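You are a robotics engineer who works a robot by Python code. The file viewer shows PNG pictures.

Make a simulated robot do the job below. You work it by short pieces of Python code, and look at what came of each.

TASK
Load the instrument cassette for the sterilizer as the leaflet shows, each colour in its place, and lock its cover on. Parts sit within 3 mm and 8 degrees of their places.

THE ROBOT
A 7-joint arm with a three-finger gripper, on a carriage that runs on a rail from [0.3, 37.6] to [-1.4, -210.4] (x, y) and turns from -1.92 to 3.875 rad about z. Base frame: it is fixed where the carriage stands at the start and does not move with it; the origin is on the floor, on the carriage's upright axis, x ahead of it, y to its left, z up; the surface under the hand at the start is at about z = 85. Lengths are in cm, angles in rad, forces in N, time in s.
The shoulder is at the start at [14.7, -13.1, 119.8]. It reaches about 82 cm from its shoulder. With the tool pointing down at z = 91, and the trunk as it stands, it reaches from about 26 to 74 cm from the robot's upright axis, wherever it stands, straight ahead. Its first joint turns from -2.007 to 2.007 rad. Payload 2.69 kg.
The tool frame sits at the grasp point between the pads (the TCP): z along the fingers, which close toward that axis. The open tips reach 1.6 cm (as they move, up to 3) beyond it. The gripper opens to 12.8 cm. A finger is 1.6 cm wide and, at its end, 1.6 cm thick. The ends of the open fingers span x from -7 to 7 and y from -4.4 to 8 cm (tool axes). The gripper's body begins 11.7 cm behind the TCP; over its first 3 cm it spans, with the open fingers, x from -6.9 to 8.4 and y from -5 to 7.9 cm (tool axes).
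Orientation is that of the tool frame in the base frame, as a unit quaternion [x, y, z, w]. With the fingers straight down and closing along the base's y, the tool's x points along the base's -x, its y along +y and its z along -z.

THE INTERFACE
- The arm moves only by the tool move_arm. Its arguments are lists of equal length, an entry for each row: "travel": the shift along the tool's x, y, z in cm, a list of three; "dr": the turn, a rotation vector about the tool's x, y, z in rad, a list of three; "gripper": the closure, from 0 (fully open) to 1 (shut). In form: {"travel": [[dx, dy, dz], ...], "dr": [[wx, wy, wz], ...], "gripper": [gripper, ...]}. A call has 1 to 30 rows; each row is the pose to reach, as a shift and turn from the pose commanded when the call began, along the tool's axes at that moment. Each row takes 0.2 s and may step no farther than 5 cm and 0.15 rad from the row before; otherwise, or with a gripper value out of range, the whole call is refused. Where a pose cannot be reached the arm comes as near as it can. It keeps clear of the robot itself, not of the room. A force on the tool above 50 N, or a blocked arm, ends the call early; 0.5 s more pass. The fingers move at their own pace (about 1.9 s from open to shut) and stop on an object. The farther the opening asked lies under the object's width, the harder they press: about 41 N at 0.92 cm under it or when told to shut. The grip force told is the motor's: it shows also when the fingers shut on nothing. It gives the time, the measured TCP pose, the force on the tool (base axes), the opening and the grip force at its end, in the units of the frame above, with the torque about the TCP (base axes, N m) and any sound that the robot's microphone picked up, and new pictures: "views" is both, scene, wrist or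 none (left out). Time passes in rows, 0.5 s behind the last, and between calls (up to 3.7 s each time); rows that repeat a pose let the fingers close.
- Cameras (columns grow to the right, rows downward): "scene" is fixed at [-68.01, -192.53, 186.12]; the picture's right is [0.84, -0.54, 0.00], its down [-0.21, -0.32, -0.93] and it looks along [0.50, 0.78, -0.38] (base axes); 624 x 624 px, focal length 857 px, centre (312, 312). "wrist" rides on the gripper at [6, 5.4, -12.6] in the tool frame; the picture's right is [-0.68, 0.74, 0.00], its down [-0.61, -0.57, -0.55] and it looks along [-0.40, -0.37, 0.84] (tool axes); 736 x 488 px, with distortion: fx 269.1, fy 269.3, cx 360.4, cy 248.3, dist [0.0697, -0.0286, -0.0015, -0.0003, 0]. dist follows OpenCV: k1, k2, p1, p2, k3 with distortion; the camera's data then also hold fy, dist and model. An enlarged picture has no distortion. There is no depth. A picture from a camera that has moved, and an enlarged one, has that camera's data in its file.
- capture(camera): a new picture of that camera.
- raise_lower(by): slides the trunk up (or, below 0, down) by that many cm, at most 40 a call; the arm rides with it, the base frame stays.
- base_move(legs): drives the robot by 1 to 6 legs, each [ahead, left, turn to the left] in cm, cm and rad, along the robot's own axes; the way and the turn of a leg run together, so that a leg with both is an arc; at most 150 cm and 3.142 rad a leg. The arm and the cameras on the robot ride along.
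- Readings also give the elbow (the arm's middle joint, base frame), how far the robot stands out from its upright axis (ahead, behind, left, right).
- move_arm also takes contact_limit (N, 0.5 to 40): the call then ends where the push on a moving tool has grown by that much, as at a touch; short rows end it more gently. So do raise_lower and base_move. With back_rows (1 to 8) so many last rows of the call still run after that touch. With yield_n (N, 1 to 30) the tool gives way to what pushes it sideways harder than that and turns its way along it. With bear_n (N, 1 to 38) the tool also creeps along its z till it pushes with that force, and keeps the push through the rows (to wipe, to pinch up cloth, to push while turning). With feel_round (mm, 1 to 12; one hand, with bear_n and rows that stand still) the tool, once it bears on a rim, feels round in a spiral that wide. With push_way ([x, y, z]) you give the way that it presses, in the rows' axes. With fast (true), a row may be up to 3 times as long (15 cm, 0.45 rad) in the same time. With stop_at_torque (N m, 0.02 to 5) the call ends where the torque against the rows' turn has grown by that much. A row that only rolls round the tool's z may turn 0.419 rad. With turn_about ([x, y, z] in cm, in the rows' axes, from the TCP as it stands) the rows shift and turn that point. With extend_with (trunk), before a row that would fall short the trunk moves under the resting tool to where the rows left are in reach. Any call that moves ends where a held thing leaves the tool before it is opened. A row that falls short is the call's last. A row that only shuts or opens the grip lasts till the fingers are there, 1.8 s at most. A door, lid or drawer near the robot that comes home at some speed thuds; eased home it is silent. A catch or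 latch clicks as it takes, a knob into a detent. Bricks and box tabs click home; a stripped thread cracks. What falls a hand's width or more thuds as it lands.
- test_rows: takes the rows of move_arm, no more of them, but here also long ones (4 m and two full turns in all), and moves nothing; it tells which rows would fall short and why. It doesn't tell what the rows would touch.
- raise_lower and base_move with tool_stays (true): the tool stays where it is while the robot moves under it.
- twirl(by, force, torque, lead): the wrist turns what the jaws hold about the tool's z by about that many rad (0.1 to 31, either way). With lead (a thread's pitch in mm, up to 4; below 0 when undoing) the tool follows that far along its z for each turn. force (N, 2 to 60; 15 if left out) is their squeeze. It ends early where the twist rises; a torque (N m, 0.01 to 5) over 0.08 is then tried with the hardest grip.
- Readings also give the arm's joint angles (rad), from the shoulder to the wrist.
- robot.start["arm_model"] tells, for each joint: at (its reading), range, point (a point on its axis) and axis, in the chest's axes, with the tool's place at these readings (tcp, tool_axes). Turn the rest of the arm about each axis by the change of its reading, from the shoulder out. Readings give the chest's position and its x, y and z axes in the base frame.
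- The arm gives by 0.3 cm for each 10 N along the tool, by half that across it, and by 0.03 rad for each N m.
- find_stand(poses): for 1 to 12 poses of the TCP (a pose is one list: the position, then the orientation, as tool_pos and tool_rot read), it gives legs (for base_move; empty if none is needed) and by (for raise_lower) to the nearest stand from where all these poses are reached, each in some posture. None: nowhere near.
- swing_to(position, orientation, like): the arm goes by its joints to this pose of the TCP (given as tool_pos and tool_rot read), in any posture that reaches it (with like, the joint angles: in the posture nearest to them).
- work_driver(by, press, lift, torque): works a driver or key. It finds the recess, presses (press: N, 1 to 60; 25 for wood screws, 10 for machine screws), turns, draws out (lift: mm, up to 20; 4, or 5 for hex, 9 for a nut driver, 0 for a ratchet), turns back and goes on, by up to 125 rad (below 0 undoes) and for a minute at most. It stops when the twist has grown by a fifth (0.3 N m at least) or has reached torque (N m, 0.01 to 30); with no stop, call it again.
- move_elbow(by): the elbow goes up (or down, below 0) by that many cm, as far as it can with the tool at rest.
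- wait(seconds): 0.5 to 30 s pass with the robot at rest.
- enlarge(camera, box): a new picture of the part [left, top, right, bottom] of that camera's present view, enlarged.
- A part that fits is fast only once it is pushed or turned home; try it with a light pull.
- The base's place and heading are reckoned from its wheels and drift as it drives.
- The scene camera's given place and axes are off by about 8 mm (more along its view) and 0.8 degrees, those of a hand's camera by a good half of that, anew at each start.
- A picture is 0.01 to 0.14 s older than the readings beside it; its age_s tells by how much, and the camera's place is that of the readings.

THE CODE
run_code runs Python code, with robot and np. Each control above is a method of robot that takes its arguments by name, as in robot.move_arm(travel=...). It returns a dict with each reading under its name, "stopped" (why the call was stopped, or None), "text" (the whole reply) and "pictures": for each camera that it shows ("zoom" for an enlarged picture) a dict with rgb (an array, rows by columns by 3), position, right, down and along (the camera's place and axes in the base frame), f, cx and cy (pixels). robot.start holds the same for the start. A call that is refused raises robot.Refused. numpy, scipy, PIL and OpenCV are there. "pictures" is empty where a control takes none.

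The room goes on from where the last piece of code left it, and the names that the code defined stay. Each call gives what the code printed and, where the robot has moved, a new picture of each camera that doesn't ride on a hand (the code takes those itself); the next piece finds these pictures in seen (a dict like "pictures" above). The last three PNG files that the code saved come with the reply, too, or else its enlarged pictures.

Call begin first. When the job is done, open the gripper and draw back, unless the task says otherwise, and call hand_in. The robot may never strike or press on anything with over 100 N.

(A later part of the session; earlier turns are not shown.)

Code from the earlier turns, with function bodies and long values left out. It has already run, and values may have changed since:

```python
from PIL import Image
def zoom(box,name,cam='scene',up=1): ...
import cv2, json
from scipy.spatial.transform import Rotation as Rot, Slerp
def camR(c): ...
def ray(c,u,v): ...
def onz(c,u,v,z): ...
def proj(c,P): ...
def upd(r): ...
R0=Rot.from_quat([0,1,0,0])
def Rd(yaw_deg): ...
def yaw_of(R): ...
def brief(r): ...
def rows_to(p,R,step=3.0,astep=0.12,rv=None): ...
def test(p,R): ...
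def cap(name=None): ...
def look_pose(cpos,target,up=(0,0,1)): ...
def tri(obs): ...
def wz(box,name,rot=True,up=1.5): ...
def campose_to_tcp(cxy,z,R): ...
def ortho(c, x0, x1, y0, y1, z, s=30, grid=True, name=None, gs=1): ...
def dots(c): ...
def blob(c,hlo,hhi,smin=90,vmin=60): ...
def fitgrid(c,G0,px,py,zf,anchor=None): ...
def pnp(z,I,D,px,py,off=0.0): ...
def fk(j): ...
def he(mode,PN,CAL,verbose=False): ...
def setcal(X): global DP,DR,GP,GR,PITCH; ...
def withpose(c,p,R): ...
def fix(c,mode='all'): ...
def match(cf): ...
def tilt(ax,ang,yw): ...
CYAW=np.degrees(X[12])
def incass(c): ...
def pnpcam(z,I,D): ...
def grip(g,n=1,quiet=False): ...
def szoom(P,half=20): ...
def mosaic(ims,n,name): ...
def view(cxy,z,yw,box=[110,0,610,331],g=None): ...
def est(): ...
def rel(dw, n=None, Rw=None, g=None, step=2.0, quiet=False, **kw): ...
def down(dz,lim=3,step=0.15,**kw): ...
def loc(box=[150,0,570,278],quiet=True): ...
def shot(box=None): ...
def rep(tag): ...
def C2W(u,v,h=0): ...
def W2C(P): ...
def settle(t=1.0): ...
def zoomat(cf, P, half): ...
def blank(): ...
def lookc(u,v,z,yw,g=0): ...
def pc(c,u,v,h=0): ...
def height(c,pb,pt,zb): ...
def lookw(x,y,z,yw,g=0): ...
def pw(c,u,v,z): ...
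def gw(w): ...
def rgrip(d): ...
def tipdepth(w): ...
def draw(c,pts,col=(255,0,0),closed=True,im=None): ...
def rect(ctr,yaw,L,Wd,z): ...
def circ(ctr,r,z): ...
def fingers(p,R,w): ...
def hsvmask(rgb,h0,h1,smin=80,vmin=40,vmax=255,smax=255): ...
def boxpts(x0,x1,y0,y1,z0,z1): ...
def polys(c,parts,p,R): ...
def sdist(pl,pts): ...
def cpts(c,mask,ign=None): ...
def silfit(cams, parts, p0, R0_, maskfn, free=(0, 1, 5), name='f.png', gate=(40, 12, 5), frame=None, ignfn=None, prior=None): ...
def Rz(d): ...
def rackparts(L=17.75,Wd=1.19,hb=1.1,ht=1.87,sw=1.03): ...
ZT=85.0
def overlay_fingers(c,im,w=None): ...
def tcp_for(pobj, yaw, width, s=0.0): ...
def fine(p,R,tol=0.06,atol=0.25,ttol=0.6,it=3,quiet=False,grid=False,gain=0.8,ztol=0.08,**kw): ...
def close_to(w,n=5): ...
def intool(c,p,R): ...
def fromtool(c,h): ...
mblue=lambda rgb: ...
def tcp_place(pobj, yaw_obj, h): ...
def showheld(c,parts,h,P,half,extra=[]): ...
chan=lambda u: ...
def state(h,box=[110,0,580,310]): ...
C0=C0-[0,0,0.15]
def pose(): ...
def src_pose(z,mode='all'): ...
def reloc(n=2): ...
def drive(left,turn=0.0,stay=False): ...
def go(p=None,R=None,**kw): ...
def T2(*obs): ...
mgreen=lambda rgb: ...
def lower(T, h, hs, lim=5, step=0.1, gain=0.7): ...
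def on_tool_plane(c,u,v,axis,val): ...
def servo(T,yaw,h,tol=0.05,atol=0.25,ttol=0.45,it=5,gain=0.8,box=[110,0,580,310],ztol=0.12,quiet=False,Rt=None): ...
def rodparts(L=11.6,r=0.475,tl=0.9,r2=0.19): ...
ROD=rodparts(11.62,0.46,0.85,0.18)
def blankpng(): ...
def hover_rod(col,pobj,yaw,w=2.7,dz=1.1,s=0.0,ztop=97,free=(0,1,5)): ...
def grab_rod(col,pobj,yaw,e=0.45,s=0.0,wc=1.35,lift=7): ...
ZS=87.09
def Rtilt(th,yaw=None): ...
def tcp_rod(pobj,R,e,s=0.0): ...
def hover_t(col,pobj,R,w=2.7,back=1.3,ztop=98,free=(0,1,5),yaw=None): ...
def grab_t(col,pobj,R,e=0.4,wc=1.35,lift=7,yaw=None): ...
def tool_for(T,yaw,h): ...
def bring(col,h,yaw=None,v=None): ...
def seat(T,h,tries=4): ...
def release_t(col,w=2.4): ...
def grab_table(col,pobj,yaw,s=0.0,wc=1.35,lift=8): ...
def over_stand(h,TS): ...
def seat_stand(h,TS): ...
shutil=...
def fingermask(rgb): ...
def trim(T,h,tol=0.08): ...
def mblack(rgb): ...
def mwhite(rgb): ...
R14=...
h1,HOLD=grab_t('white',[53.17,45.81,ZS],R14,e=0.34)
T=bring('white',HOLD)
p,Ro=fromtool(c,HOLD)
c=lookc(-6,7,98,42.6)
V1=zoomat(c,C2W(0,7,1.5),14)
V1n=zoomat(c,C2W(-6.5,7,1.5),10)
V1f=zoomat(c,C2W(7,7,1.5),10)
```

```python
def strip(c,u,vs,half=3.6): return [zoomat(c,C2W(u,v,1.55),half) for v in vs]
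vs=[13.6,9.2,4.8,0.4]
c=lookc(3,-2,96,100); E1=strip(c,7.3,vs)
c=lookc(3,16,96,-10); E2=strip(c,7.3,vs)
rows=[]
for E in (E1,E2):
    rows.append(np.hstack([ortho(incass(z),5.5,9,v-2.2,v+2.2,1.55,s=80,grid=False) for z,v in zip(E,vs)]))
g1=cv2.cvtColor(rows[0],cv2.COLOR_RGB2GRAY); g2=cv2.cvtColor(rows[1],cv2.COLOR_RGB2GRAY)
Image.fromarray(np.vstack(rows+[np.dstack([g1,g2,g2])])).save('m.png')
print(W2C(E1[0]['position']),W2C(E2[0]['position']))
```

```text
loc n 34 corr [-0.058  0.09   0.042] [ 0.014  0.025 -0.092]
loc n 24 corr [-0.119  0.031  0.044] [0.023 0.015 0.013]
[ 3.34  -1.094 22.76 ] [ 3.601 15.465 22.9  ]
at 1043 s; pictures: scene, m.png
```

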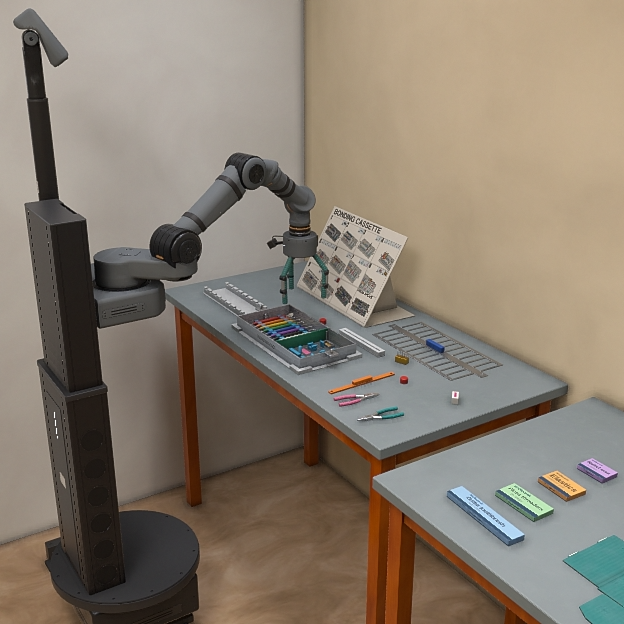

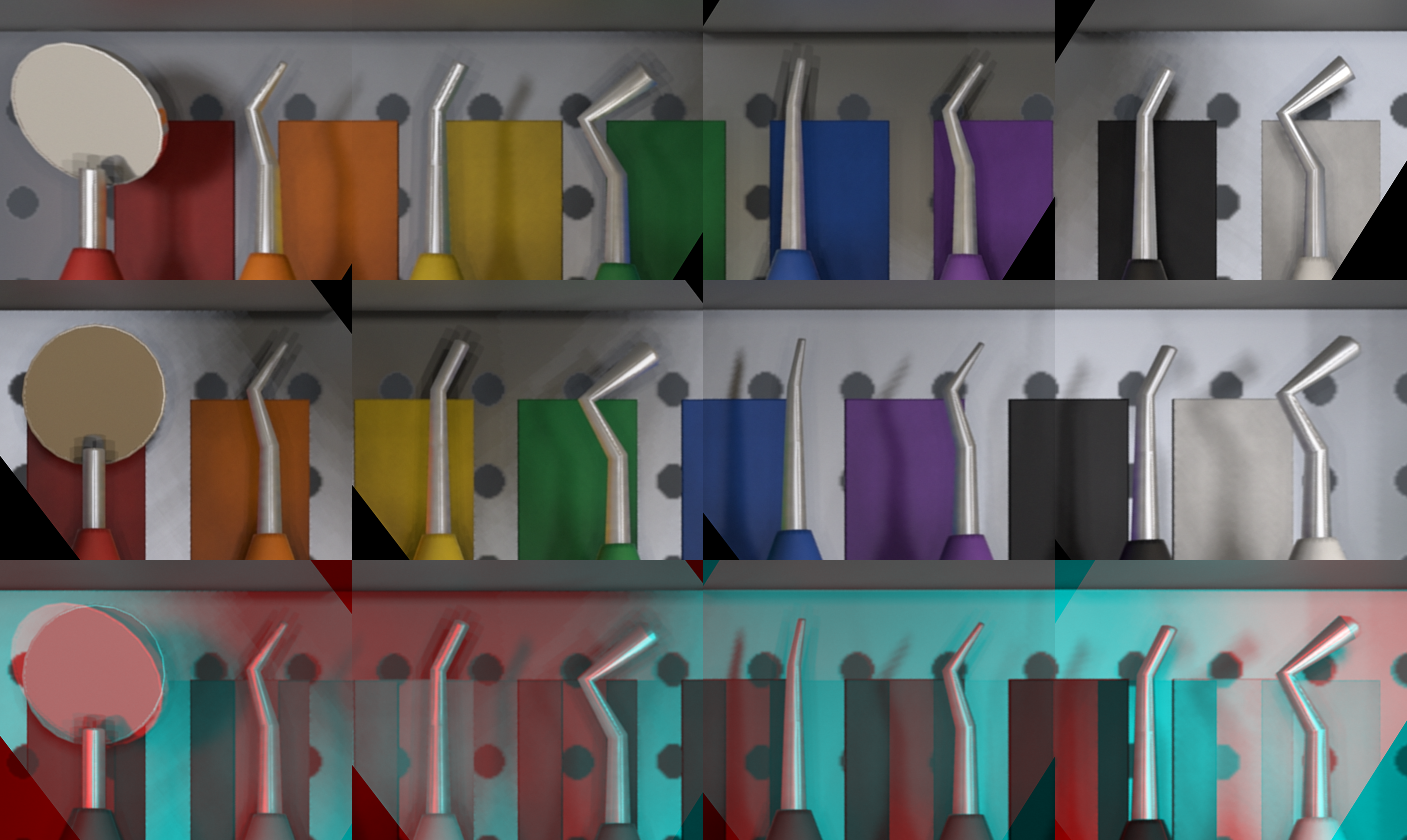

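```python
go([55,10,100],Rd(42.6),quiet=True)
drive(-30)
c=lookc(-5,-10,99,42.6); c=reloc(1)
c=lookw(54,-38,96,132.6)
G1=[zoomat(c,[54,-29.4,85.5],13),zoomat(c,[63,-29.4,85.3],2.5),zoomat(c,[44.5,-29.4,85.3],2.5),zoomat(c,[54,-29.4,86],4.2)]
c=lookw(44,-29,96,42.6)
G2=[zoomat(c,[52,-29.4,85.5],13),zoomat(c,[63,-29.4,85.3],2.5),zoomat(c,[44.5,-29.4,85.3],2.5),zoomat(c,[54,-29.4,86],5.2)]
mosaic([a['rgb'] for ab in zip(G1,G2) for a in ab],2,'m.png')
```

```text
t 1047.7 pos [ 54.69 -20.11  99.89] yaw 43.0 z [ 0.006  0.002 -1.   ] F [-0.5, 0.0, -1.0] T [0.0, -0.01, 0.02] w 12.79 ff 0.1 stop None 
[0.4, -15.88, -0.012] [0.902, -1.115, 0.648, 1.653, -0.258, 0.976, -0.805]
loc n 82 corr [-0.069  0.029  0.046] [ 0.006 -0.023 -0.06 ]
reloc 84 [-5. -9.] [7. 8.] [-0.073  0.03   0.047] [ 0.003 -0.036 -0.063] drift [-0.043  0.079  0.   ] -0.08577568613340285
at 1059 s; pictures: scene, m.png
```

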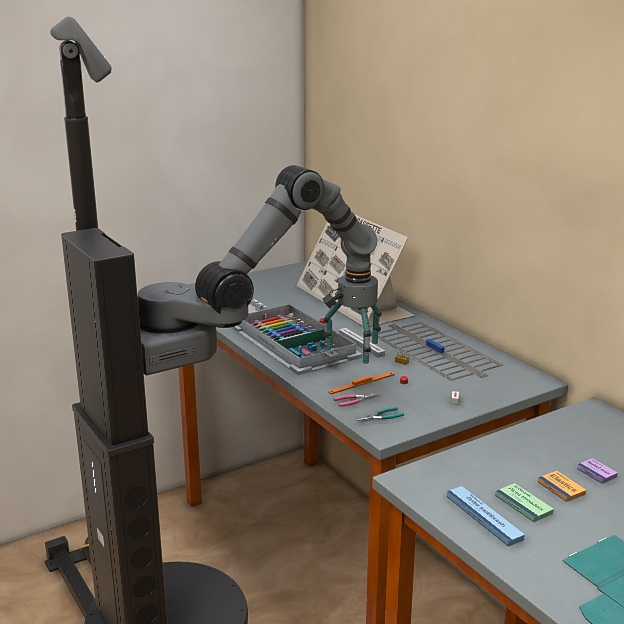

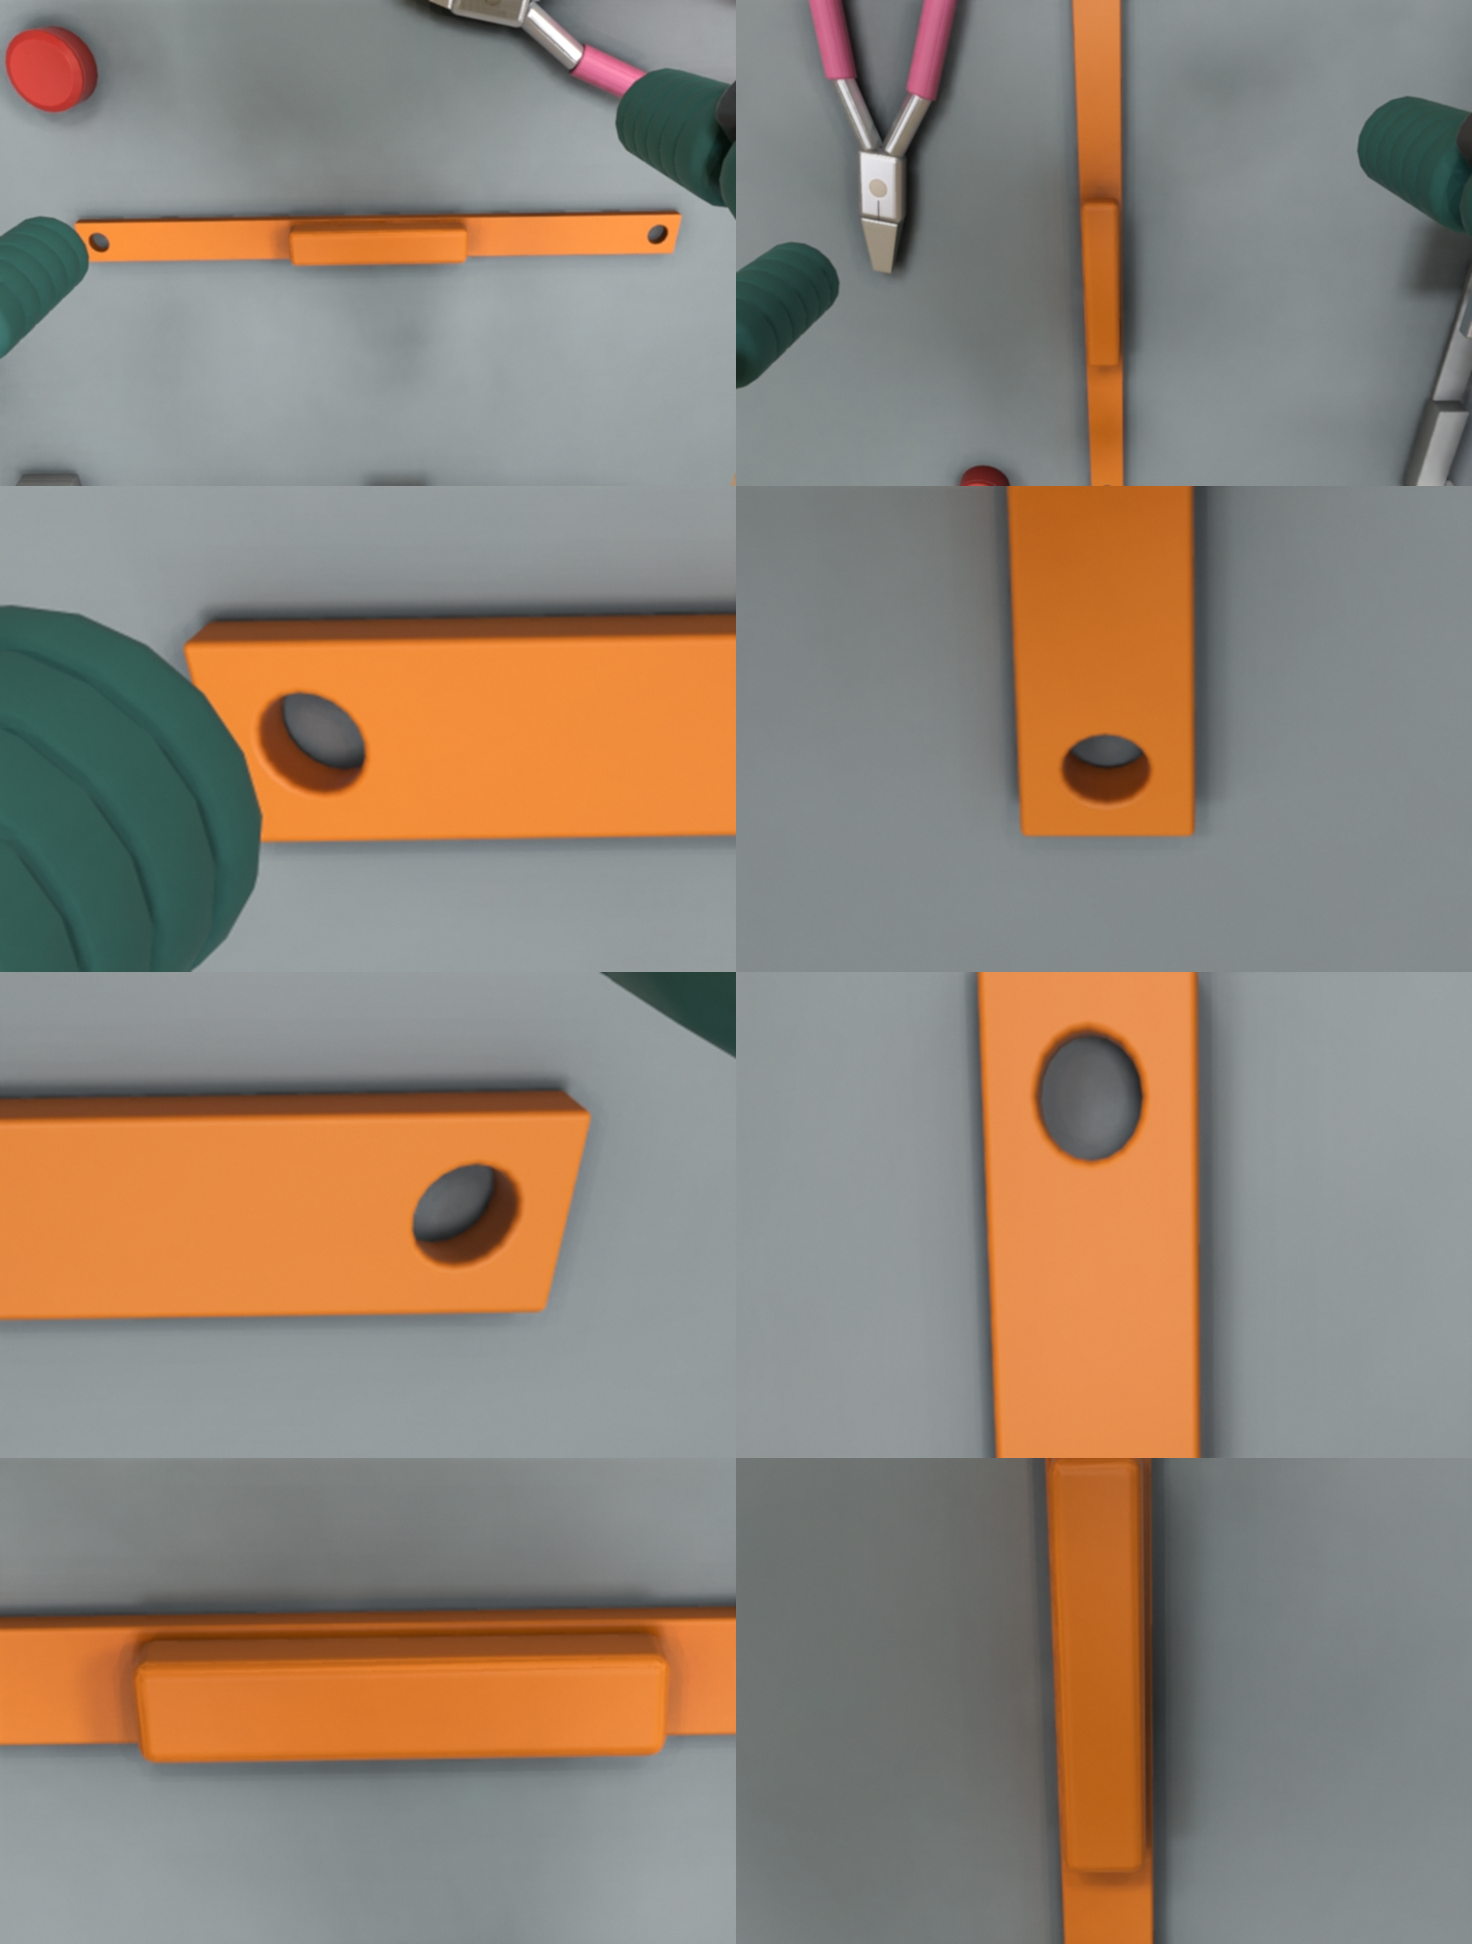

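```python
h1_=T2((G1[1],313,743-486),(G2[1],1106-736,769-486)); h2_=T2((G1[2],467,1215-972),(G2[2],1090-736,1094-972)); print(np.linalg.norm(h1_-h2_),(h1_+h2_)/2,np.degrees(np.arctan2(*(h1_-h2_)[1::-1])))
print(height(G1[1],(210,621-486),(184,647-486),ZT),height(G1[2],(563,1090-972),(591,1114-972),ZT))
print('hole d',np.linalg.norm(pw(G2[2],1036-736,1095-972,85.4)-pw(G2[2],1145-736,1095-972,85.4)),'width',np.linalg.norm(pw(G2[2],982-736,1095-972,85.4)-pw(G2[2],1198-736,1095-972,85.4)))
T2((G1[3],145,1760-1458),(G2[3],1143-736,1870-1458)); T2((G1[3],137,1666-1458),(G2[3],1066-736,1868-1458)); T2((G1[3],664,1752-1458),(G2[3],1142-736,1462-1458))
def barparts(hh=1.3,wd=1.2): return [boxpts(-10.35,10.35,-.7,.7,0,.4),np.vstack([boxpts(-3,3,-wd/2,wd/2,.4,hh-.1),boxpts(-2.9,2.9,-wd/2+.1,wd/2-.1,.4,hh)])]
BAR=barparts(); morange=lambda rgb:hsvmask(rgb,6,18,100,30)
pobj,Robj=silfit([G1[0],G1[3],G2[0],G2[3]],BAR,[53.9,-29.4,ZT],Rz(0.3),morange,gate=(20,8,4))
```

```text
[ 63.286 -29.375  85.477] 1.7
[ 43.889 -29.456  85.457] 3.2
19.39735382958729 [ 53.587 -29.416  85.467] 0.24045866046247122
(array([ 63.987, -30.042,  85.   ]), np.float64(0.49), np.float64(2.678405809846746)) (array([ 43.254, -30.134,  85.   ]), np.float64(0.4950000000000001), np.float64(0.5277792790262935))
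hole d 0.7059907401067204 width 1.3990280818340999
[ 56.533 -28.84   86.362] 0.3
[ 56.517 -29.958  86.371] 1.8
[ 50.635 -28.846  86.321] 0.7
fit [ 53.603 -29.387  85.   ] rpy [0.    0.    0.273] n [614, 739, 482, 482] med|e| 0.99 bias -0.33
at 1059 s; pictures: f.png
```

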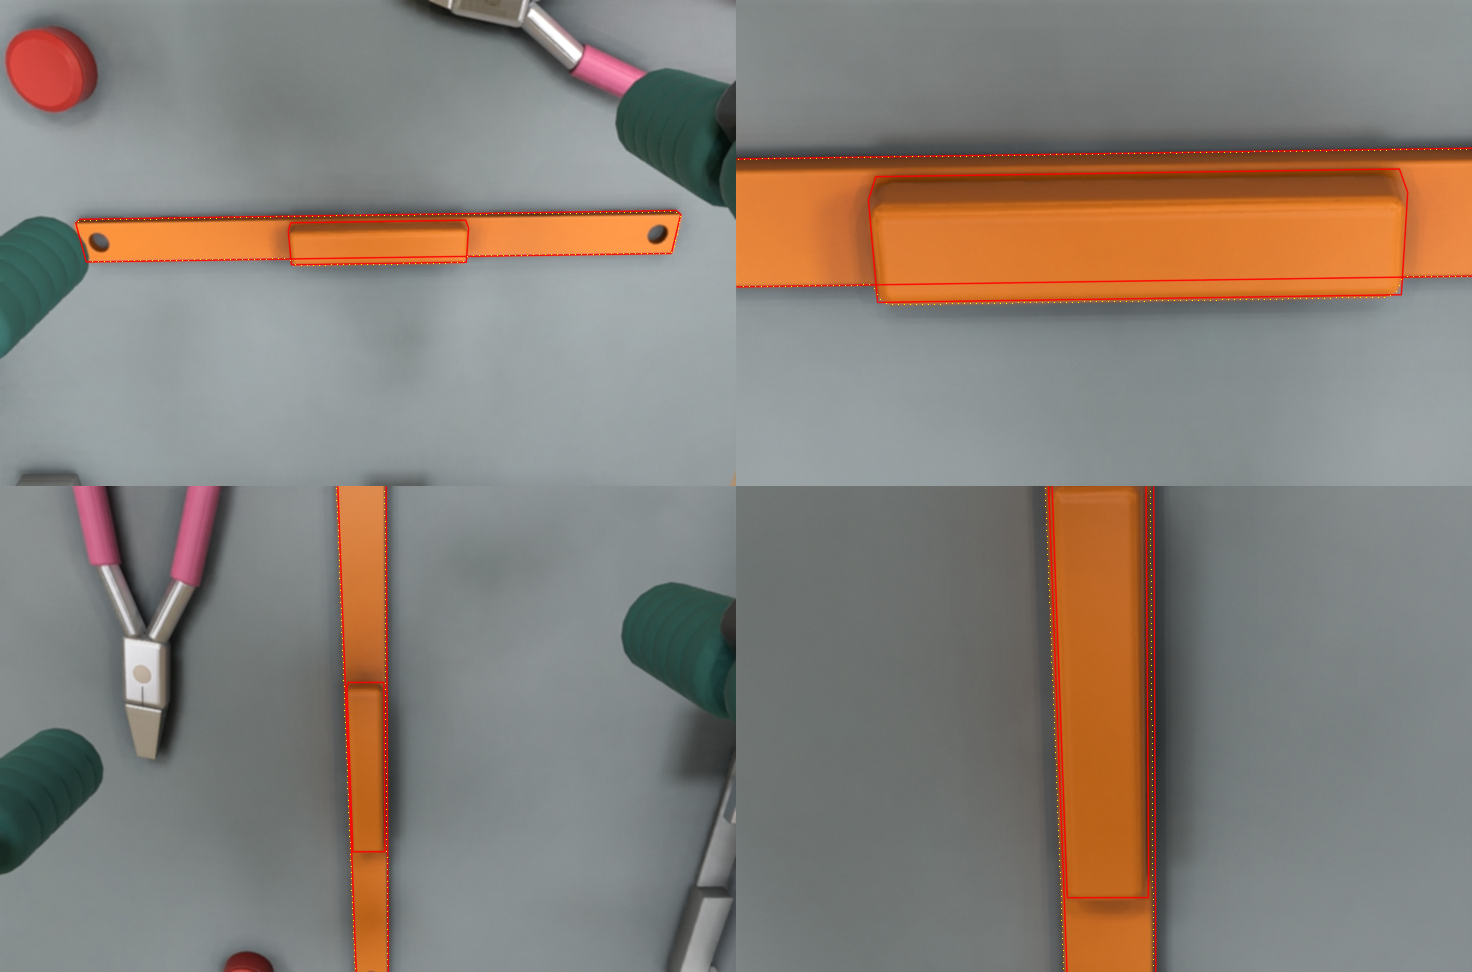

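```python
BAR=[boxpts(-10.37,10.37,-.7,.7,0,.49),np.vstack([boxpts(-3,3,-.6,.6,.49,1.3),boxpts(-2.9,2.9,-.5,.5,.49,1.4)])]
pobj=np.array([53.595,-29.40,ZT]); yw=0.26
pxy,R=tcp_for(pobj,yw,1.2,0)
go([*pxy,96],R,g=gw(3.6),quiet=True); settle(0.5); go([*pxy,90.2],R,step=1.0,contact_limit=4,quiet=True); settle()
c=fix(shot([130,0,600,310])); p2,R2=silfit([c],BAR,pobj,Rz(yw),morange,gate=(20,8,4),name='f1.png')
if np.linalg.norm(p2-pobj)<0.3:
    go([*pxy,88.7],R,step=0.4,contact_limit=3); fine([*pxy,88.6],R,tol=0.08,it=3,contact_limit=4)
    r=close_to(1.6); settle(); cg=fix(shot([130,0,600,310])); p2,R2=silfit([cg],BAR,p2,R2,morange,gate=(20,8,4),name='f0.png')
    HOLD=intool(cg,p2,R2); print(HOLD[0],(R0*HOLD[1]).as_euler('xyz',degrees=True))
    rel([0,0,1.5],step=0.4,contact_limit=6,quiet=True); rel([0,0,7],step=2); settle()
    c=fix(shot([130,0,600,310])); p,Ro=fromtool(c,HOLD)
    holes=lambda p,Ro:[[p+Ro.apply([sx*9.69+.35*np.cos(a),.35*np.sin(a),.49]) for a in np.linspace(0,6.283,30)] for sx in (-1,1)]
    mosaic([showheld(c,BAR,HOLD,p+Ro.apply([-9.3,0,.3]),2,holes(p,Ro)),showheld(c,BAR,HOLD,p+Ro.apply([-2.5,0,.8]),2.5)],2,'m.png')
```

```text
fit [ 53.585 -29.346  85.   ] rpy [0.    0.    0.179] n [288] med|e| 0.22 bias -0.88
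t 1066.0 pos [ 53.54 -29.88  88.49] yaw 0.2 z [-0.008  0.002 -1.   ] F [-0.2, -0.7, 0.2] T [0.02, 0.0, 0.0] w 3.56 ff 0.1 stop None 
  fine 0 err [0.032 0.011 0.021] [-0.219 -0.233  0.016] 
t 1068.8 pos [ 53.56 -29.87  88.53] yaw 0.3 z [-0.004  0.004 -1.   ] F [-0.1, 0.8, 0.2] T [0.0, 0.0, 0.0] w 2.11 ff 15.2 stop None 
fit [ 53.689 -29.422  85.   ] rpy [0.    0.    0.021] n [280] med|e| 0.28 bias -1.07
[-0.14   0.442  3.574] [-0.219 -0.235 -0.223]
t 1072.3 pos [ 53.46 -29.86  97.1 ] yaw 0.3 z [-0.004  0.004 -1.   ] F [-0.1, 0.1, 0.5] T [0.0, -0.04, 0.02] w 2.11 ff 15.1 stop None
at 1073 s; pictures: scene, f1.png, f0.png, m.png
```

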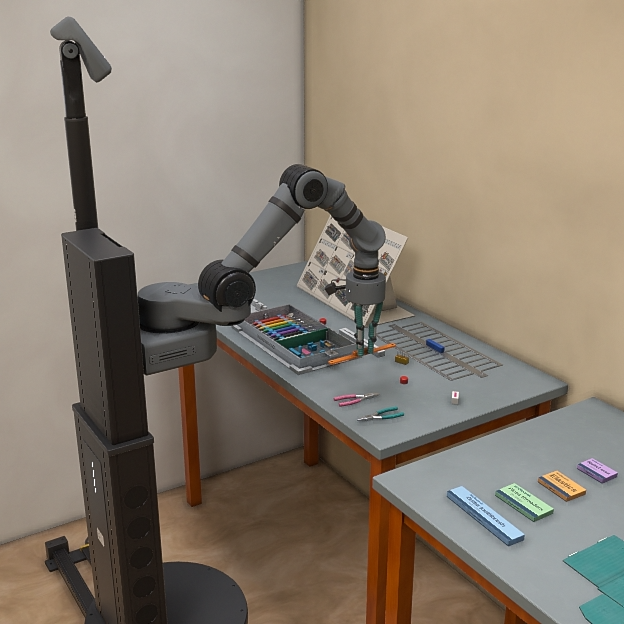

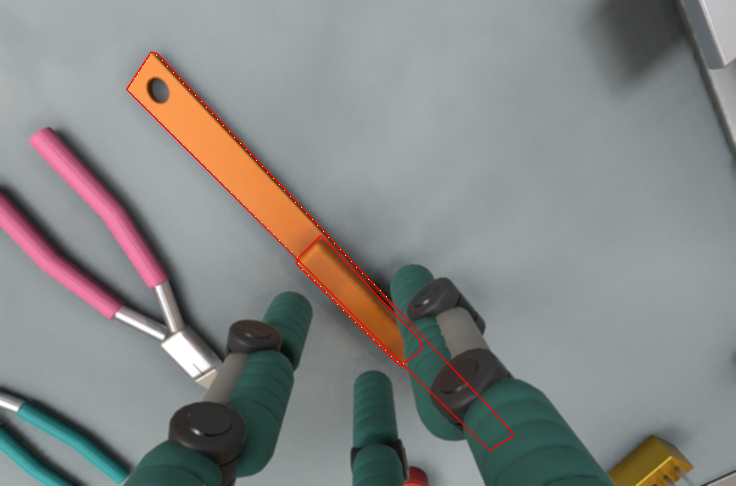

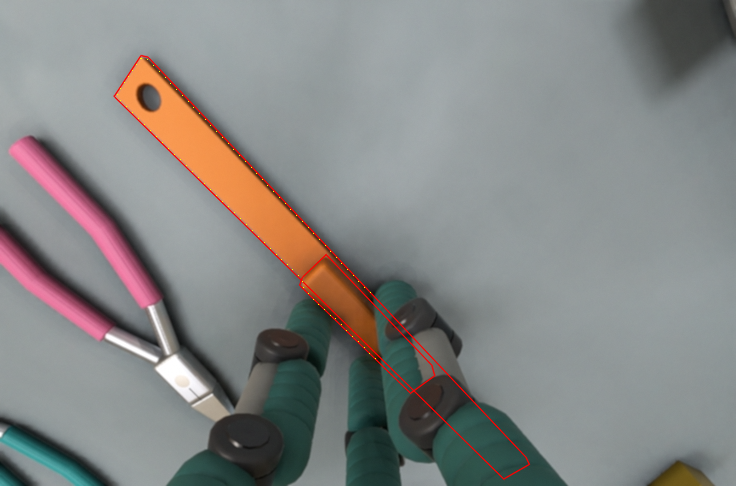

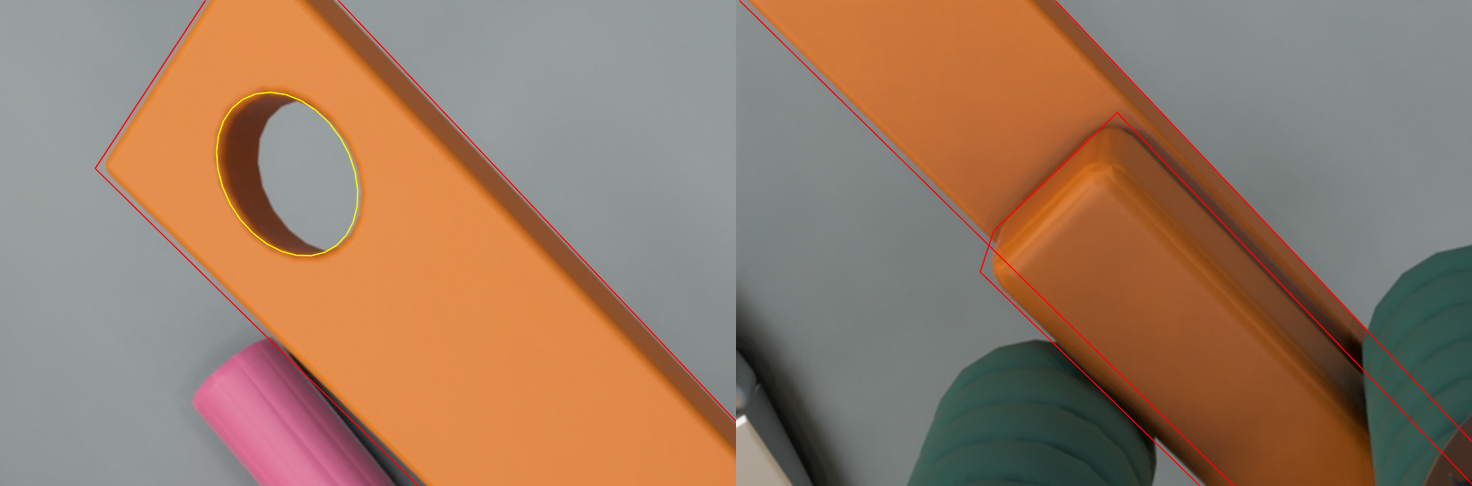

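```python
e=(R0*HOLD[1]).as_euler('xyz',degrees=True); HOLD=(np.array([HOLD[0][0]-0.01,0.462,HOLD[0][2]]),R0.inv()*Rot.from_euler('xyz',[e[0],e[1],-0.08],degrees=True))
T=C2W(0,6.98,2.05); YT=90+CYAW
p,R=tool_for(T+[0,0,6.5],YT,HOLD); print(test(p,R)); go(p,R,step=2.5,astep=0.08); settle(0.5)
p,R=tool_for(T+[0,0,2.3],YT,HOLD); go(p,R,step=0.8,contact_limit=4)
c=servo(T+[0,0,2.2],YT,HOLD,tol=0.1,atol=0.3,it=2,ztol=0.3)
c,r=lower(T,HOLD,[1.3],lim=3)
c=servo(T+[0,0,1.25],YT,HOLD,tol=0.05,atol=0.25,it=5)
p,Ro=fromtool(c,HOLD); pins=[circ(C2W(0,v),0.175,C0[2]+3.0) for v in (-2.7,16.66)]
mosaic([showheld(c,BAR,HOLD,p+Ro.apply([-9.3,0,.3]),2,holes(p,Ro)+pins),c['rgb']],2,'m.png')
```

```text
every row is in reach
t 1077.7 pos [53.77 10.03 97.32] yaw 89.5 z [-0.    -0.003 -1.   ] F [0.1, -0.2, -1.0] T [0.01, 0.01, -0.01] w 2.11 ff 15.3 stop None 
t 1080.2 pos [53.12 10.03 93.31] yaw 89.5 z [ 0.001 -0.004 -1.   ] F [0.6, -0.7, -0.2] T [0.0, 0.0, 0.01] w 2.11 ff 15.2 stop None 
  servo 0 err [ 0.319 -0.014 -0.174] [0.004 0.218 0.149] 44
  servo 1 err [ 0.096  0.01  -0.059] [0.039 0.2   0.156] 44
t 1085.3 pos [53.34 10.05 92.06] yaw 89.7 z [ 0.001 -0.004 -1.   ] F [-0.3, -0.4, 0.3] T [0.03, -0.02, 0.01] w 2.11 ff 15.0 stop None 
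  held at [-0.059  7.004  3.348] rpy [-0.212  0.03  89.854] F [-0.08, -0.08, -0.31] T [0.02, 0.03, -0.03] n 37
  servo 0 err [ 0.061 -0.024 -0.047] [0.036 0.214 0.145] 37
  servo 1 err [ 0.057 -0.023  0.058] [0.027 0.22  0.142] 37
  servo 2 err [-0.027  0.031 -0.033] [0.022 0.241 0.145] 36
at 1090 s; pictures: scene, m.png
```

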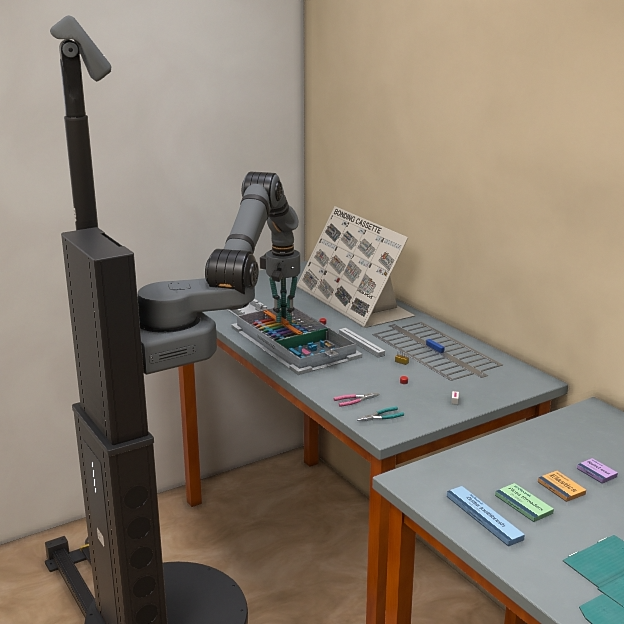

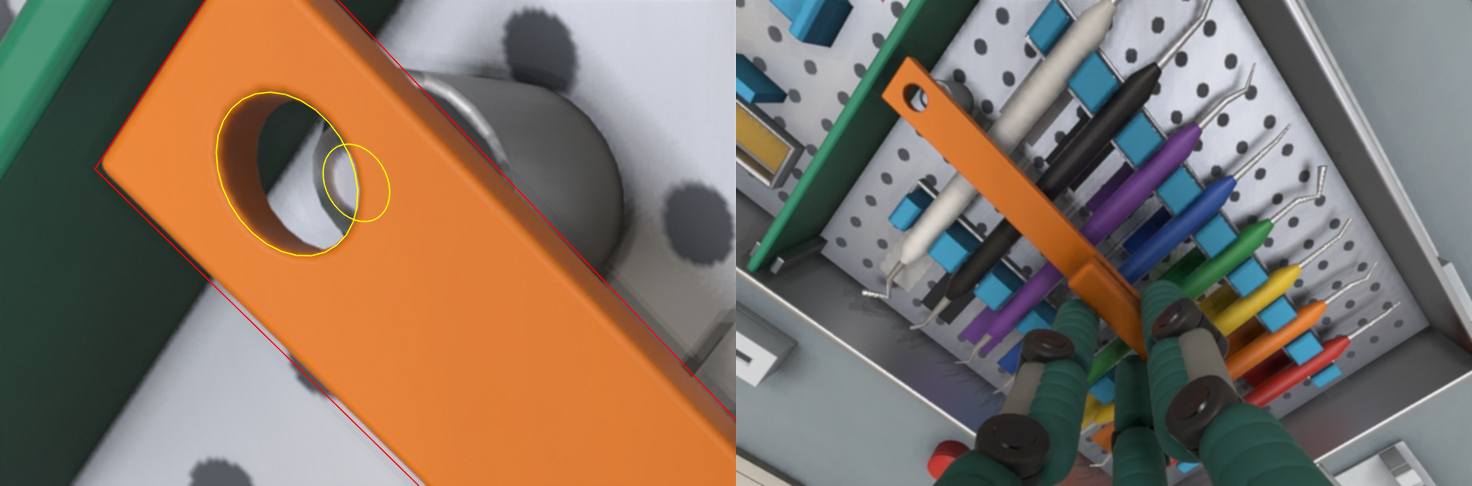

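```python
c,r=lower(T,HOLD,[0.6,-0.3],lim=4,step=0.06)
p,Ro=fromtool(c,HOLD)
mosaic([showheld(c,BAR,HOLD,p+Ro.apply([-9.3,0,.3]),2,holes(p,Ro)+pins),c['rgb']],2,'m.png')
```

```text
t 1093.0 pos [53.55 10.14 91.58] yaw 89.7 z [-0.011 -0.011 -1.   ] F [-2.6, -0.9, -0.1] T [0.03, 0.13, 0.0] w 2.11 ff 14.7 stop None 
  held at [0.024 7.021 2.688] rpy [ 0.383  0.414 89.956] F [-3.14, 0.01, -0.03] T [0.03, 0.1, 0.05] n 35
t 1096.7 pos [53.35 10.08 90.9 ] yaw 89.5 z [-0.006 -0.008 -1.   ] F [-0.7, -1.1, 0.4] T [0.06, 0.03, -0.04] w 2.11 ff 14.9 stop stopped in row 12: the force on the tool changed by as much as was asked; the commanded pose now lies on the row's line, as far along as the tool got SOUND ['heard: snap']
  held at [-0.023  7.023  2.203] rpy [ 0.081  0.186 89.965] F [-0.44, -0.09, 0.37] T [0.01, 0.01, 0.0] n 36
at 1097 s; pictures: scene, m.png
```

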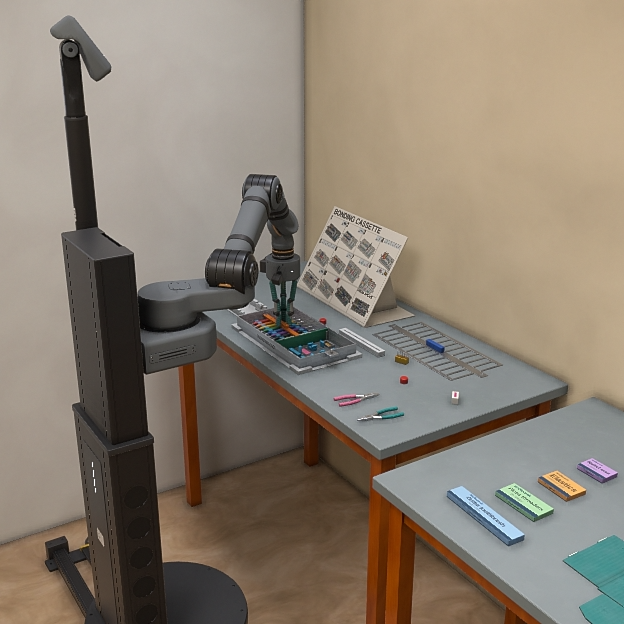

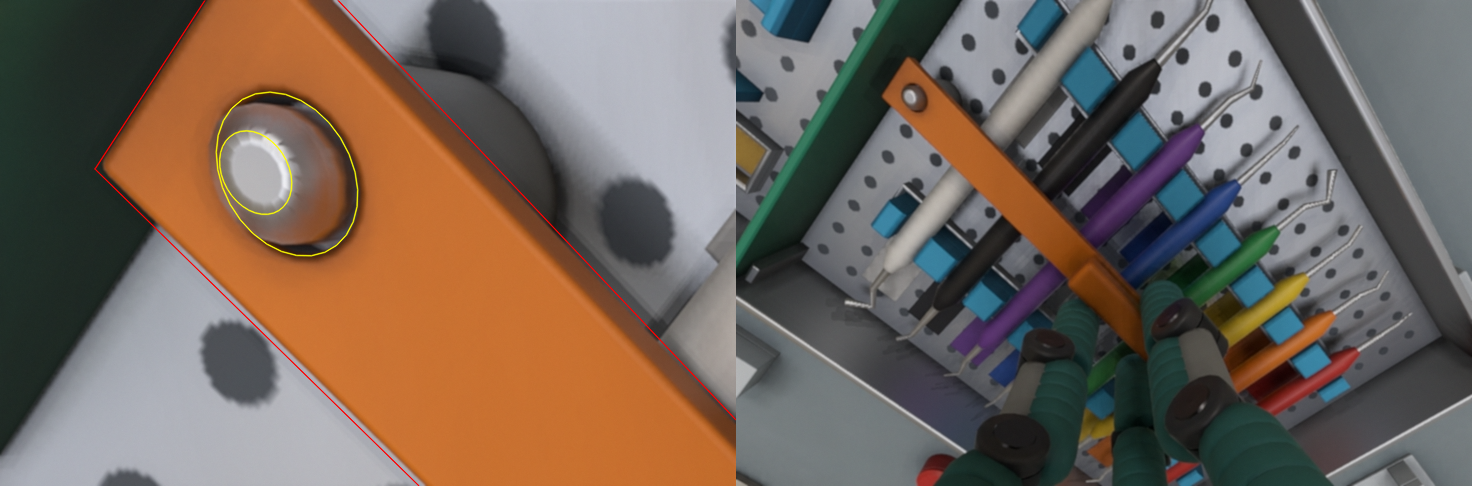

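```python
r=down(0.5,lim=8,step=0.05); c=state(HOLD)
close_to(3.2,3); rel([0,0,3],step=0.6,contact_limit=4,quiet=True); rel([0,0,4],g=0,quiet=True)
c=lookc(-6,7,97,42.6); z=zoomat(c,C2W(0,7,2.5),13)
p2,R2=silfit([z],BAR,C2W(0,6.98,2.15),Rz(YT),lambda rgb:hsvmask(rgb,9,16,150,110),free=(0,1,5),gate=(8,4,3)); print(W2C(p2))
c=lookc(-6,-11,95,42.6); P1=[zoomat(c,C2W(-3.5,-11,1),7),zoomat(c,C2W(3.5,-11,1),7)]
c=lookc(0,-19,95,132.6); P2=[zoomat(c,C2W(-3.5,-11,1),6),zoomat(c,C2W(3.5,-11,1),6)]
mosaic([a['rgb'] for a in P1+P2],2,'m.png')
```

```text
t 1099.8 pos [53.35 10.08 90.9 ] yaw 89.8 z [-0.006 -0.008 -1.   ] F [-1.2, -2.5, 0.8] T [0.02, 0.0, 0.0] w 2.11 ff 15.0 stop stopped in row 9: the force on the tool changed by as much as was asked; the commanded pose now lies on the row's line, as far along as the tool got 
  held at [-0.024  7.022  2.2  ] rpy [ 0.029  0.25  89.977] F [0.76, -1.74, -0.13] T [-0.03, -0.01, -0.01] n 35
t 1102.0 pos [53.46 10.26 91.  ] yaw 89.6 z [-0.007 -0.004 -1.   ] F [0.1, -0.7, 0.5] T [0.03, 0.0, -0.02] w 3.21 ff 0.1 stop None 
loc n 61 corr [-0.07  -0.002 -0.084] [-0.051  0.012 -0.001]
fit [52.894 10.22  87.453] rpy [ 0.     0.    89.684] n [498] med|e| 0.36 bias -1.90
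[-0.005  6.976  2.15 ]
loc n 89 corr [-0.082 -0.036  0.016] [-0.001 -0.099 -0.038]
loc n 76 corr [-0.065  0.076 -0.013] [-0.023 -0.011 -0.018]
at 1115 s; pictures: scene, f.png, m.png
```

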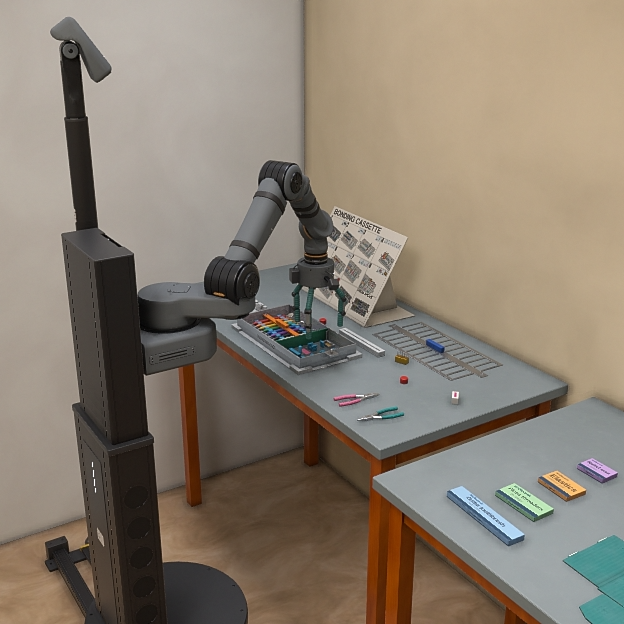

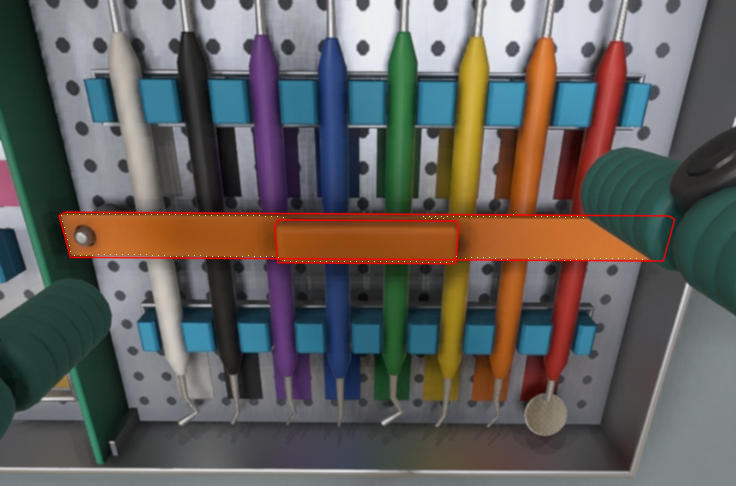

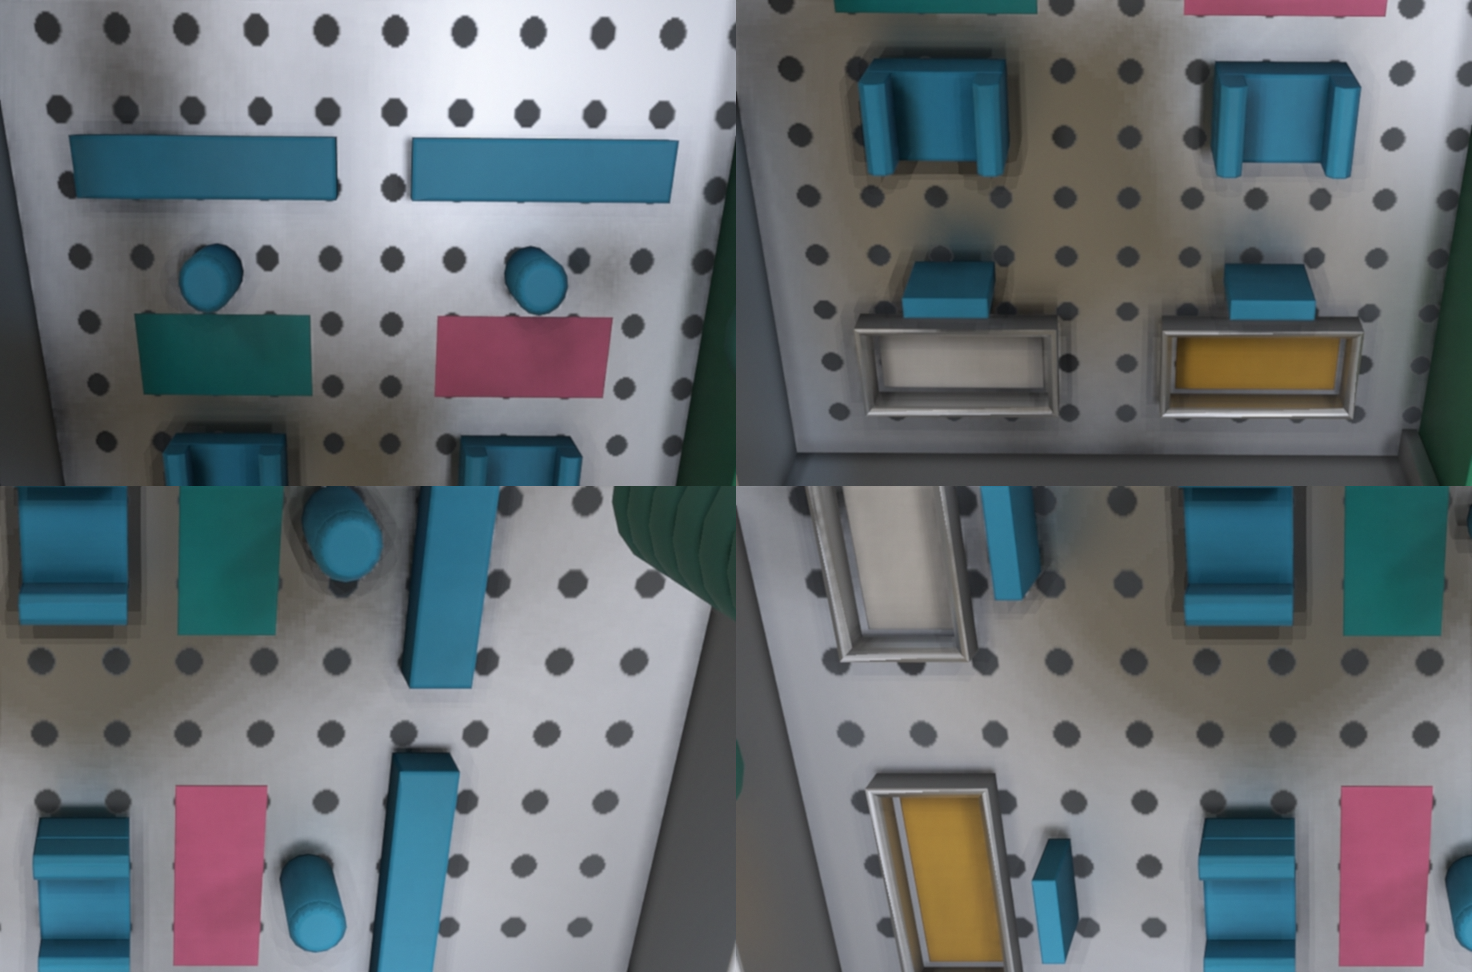

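```python
def TC(*obs):
    P,e=tri([(c,u+.5,v+.5) for c,u,v in obs]); print(W2C(P),np.abs(e).max()); return W2C(P)
print('rest top'); TC((P1[0],412,138),(P2[0],459,771-486)); TC((P1[0],412,200),(P2[0],398,771-486)); TC((P1[0],336,137),(P2[0],471,688-486)); TC((P1[0],336,199),(P2[0],410,688-486))
print('peg top'); TC((P1[0],539,287),(P2[0],318,928-486)); TC((P1[0],205,284),(P2[0],347,548-486))
print('stop top'); TC((P1[1],1230-736,301),(P2[1],1057-736,880-486)); TC((P1[1],1230-736,318),(P2[1],1033-736,880-486)); TC((P1[1],1315-736,301),(P2[1],1064-736,962-486))
print('stop base',pc(P1[1],1225-736,264),pc(P1[1],1305-736,265),pc(P1[1],913-736,262),pc(P1[1],995-736,263),pc(P2[1],1046-736,839-486),pc(P2[1],1071-736,839-486))
print('cradle base',pc(P1[1],1218-736,61),pc(P1[1],1347-736,62),pc(P1[1],875-736,58),pc(P1[1],1004-736,59),pc(P2[1],1206-736,819-486),pc(P2[1],1295-736,819-486))
print('cheek top'); TC((P1[1],1217-736,176),(P2[1],1200-736,856-486)); TC((P1[1],1219-736,87),(P2[1],1295-736,856-486)); TC((P1[1],1243-736,172),(P2[1],1199-736,878-486))
print('cradle floor');
for h_ in (0.7,0.8,0.9): print(h_,pc(P1[1],1243-736,162,h_),pc(P1[1],1325-736,163,h_),pc(P1[1],1290-736,78,h_))
print('pockets',[pc(P1[1],u-736,v) for u,v in ((1163,317),(1357,318),(862,314),(1057,316))])
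go([52,-25,97],Rd(90),quiet=True)
c=lookw(42,-36.5,95,42.6); Q1=zoomat(c,[47,-36.3,85.4],9.5)
c=lookw(47,-44,95,132.6); Q2=zoomat(c,[47,-36.3,85.4],8)
ortho(Q1,39,55,-41,-31,85.4,s=60,name='o1.png'); ortho(Q2,39,55,-41,-31,85.4,s=60,name='o2.png')
```

```text
rest top
[ -5.078 -10.192   0.88 ] 0.5
[ -4.093 -10.16    0.79 ] 0.9
[ -5.091 -11.565   0.831] 0.1
[ -4.113 -11.577   0.859] 0.2
peg top
[-2.799 -7.835  1.959] 0.6
[ -2.788 -13.961   1.876] 1.0
stop top
[ 4.355 -8.621  1.768] 0.9
[ 4.767 -8.584  1.678] 0.4
[ 4.415 -6.996  1.651] 0.2
stop base [ 4.423 -8.567  0.   ] [ 4.434 -6.961  0.   ] [  4.423 -14.813   0.   ] [  4.433 -13.174   0.   ] [ 4.828 -8.566  0.   ] [ 4.384 -8.567  0.   ]
cradle base [ 0.414 -8.922  0.   ] [ 0.415 -6.574  0.   ] [  0.405 -15.15    0.   ] [  0.406 -12.81    0.   ] [ 1.968 -8.951  0.   ] [ 0.4   -8.952  0.   ]
cheek top
[ 1.974 -8.982  1.609] 1.0
[ 0.386 -9.03   1.687] 0.4
[ 2.01  -8.481  1.369] 0.4
cradle floor
0.7 [ 2.057 -8.423  0.7  ] [ 2.066 -6.908  0.7  ] [ 0.512 -7.689  0.7  ]
0.8 [ 2.021 -8.434  0.8  ] [ 2.03  -6.926  0.8  ] [ 0.483 -7.704  0.8  ]
0.9 [ 1.986 -8.445  0.9  ] [ 1.994 -6.945  0.9  ] [ 0.455 -7.719  0.9  ]
pockets [array([ 5.618, -9.776,  0.   ]), array([ 5.614, -5.778,  0.   ]), array([  5.591, -15.963,   0.   ]), array([  5.61 , -11.958,   0.   ])]
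at 1124 s; pictures: scene, o1.png, o2.png
```

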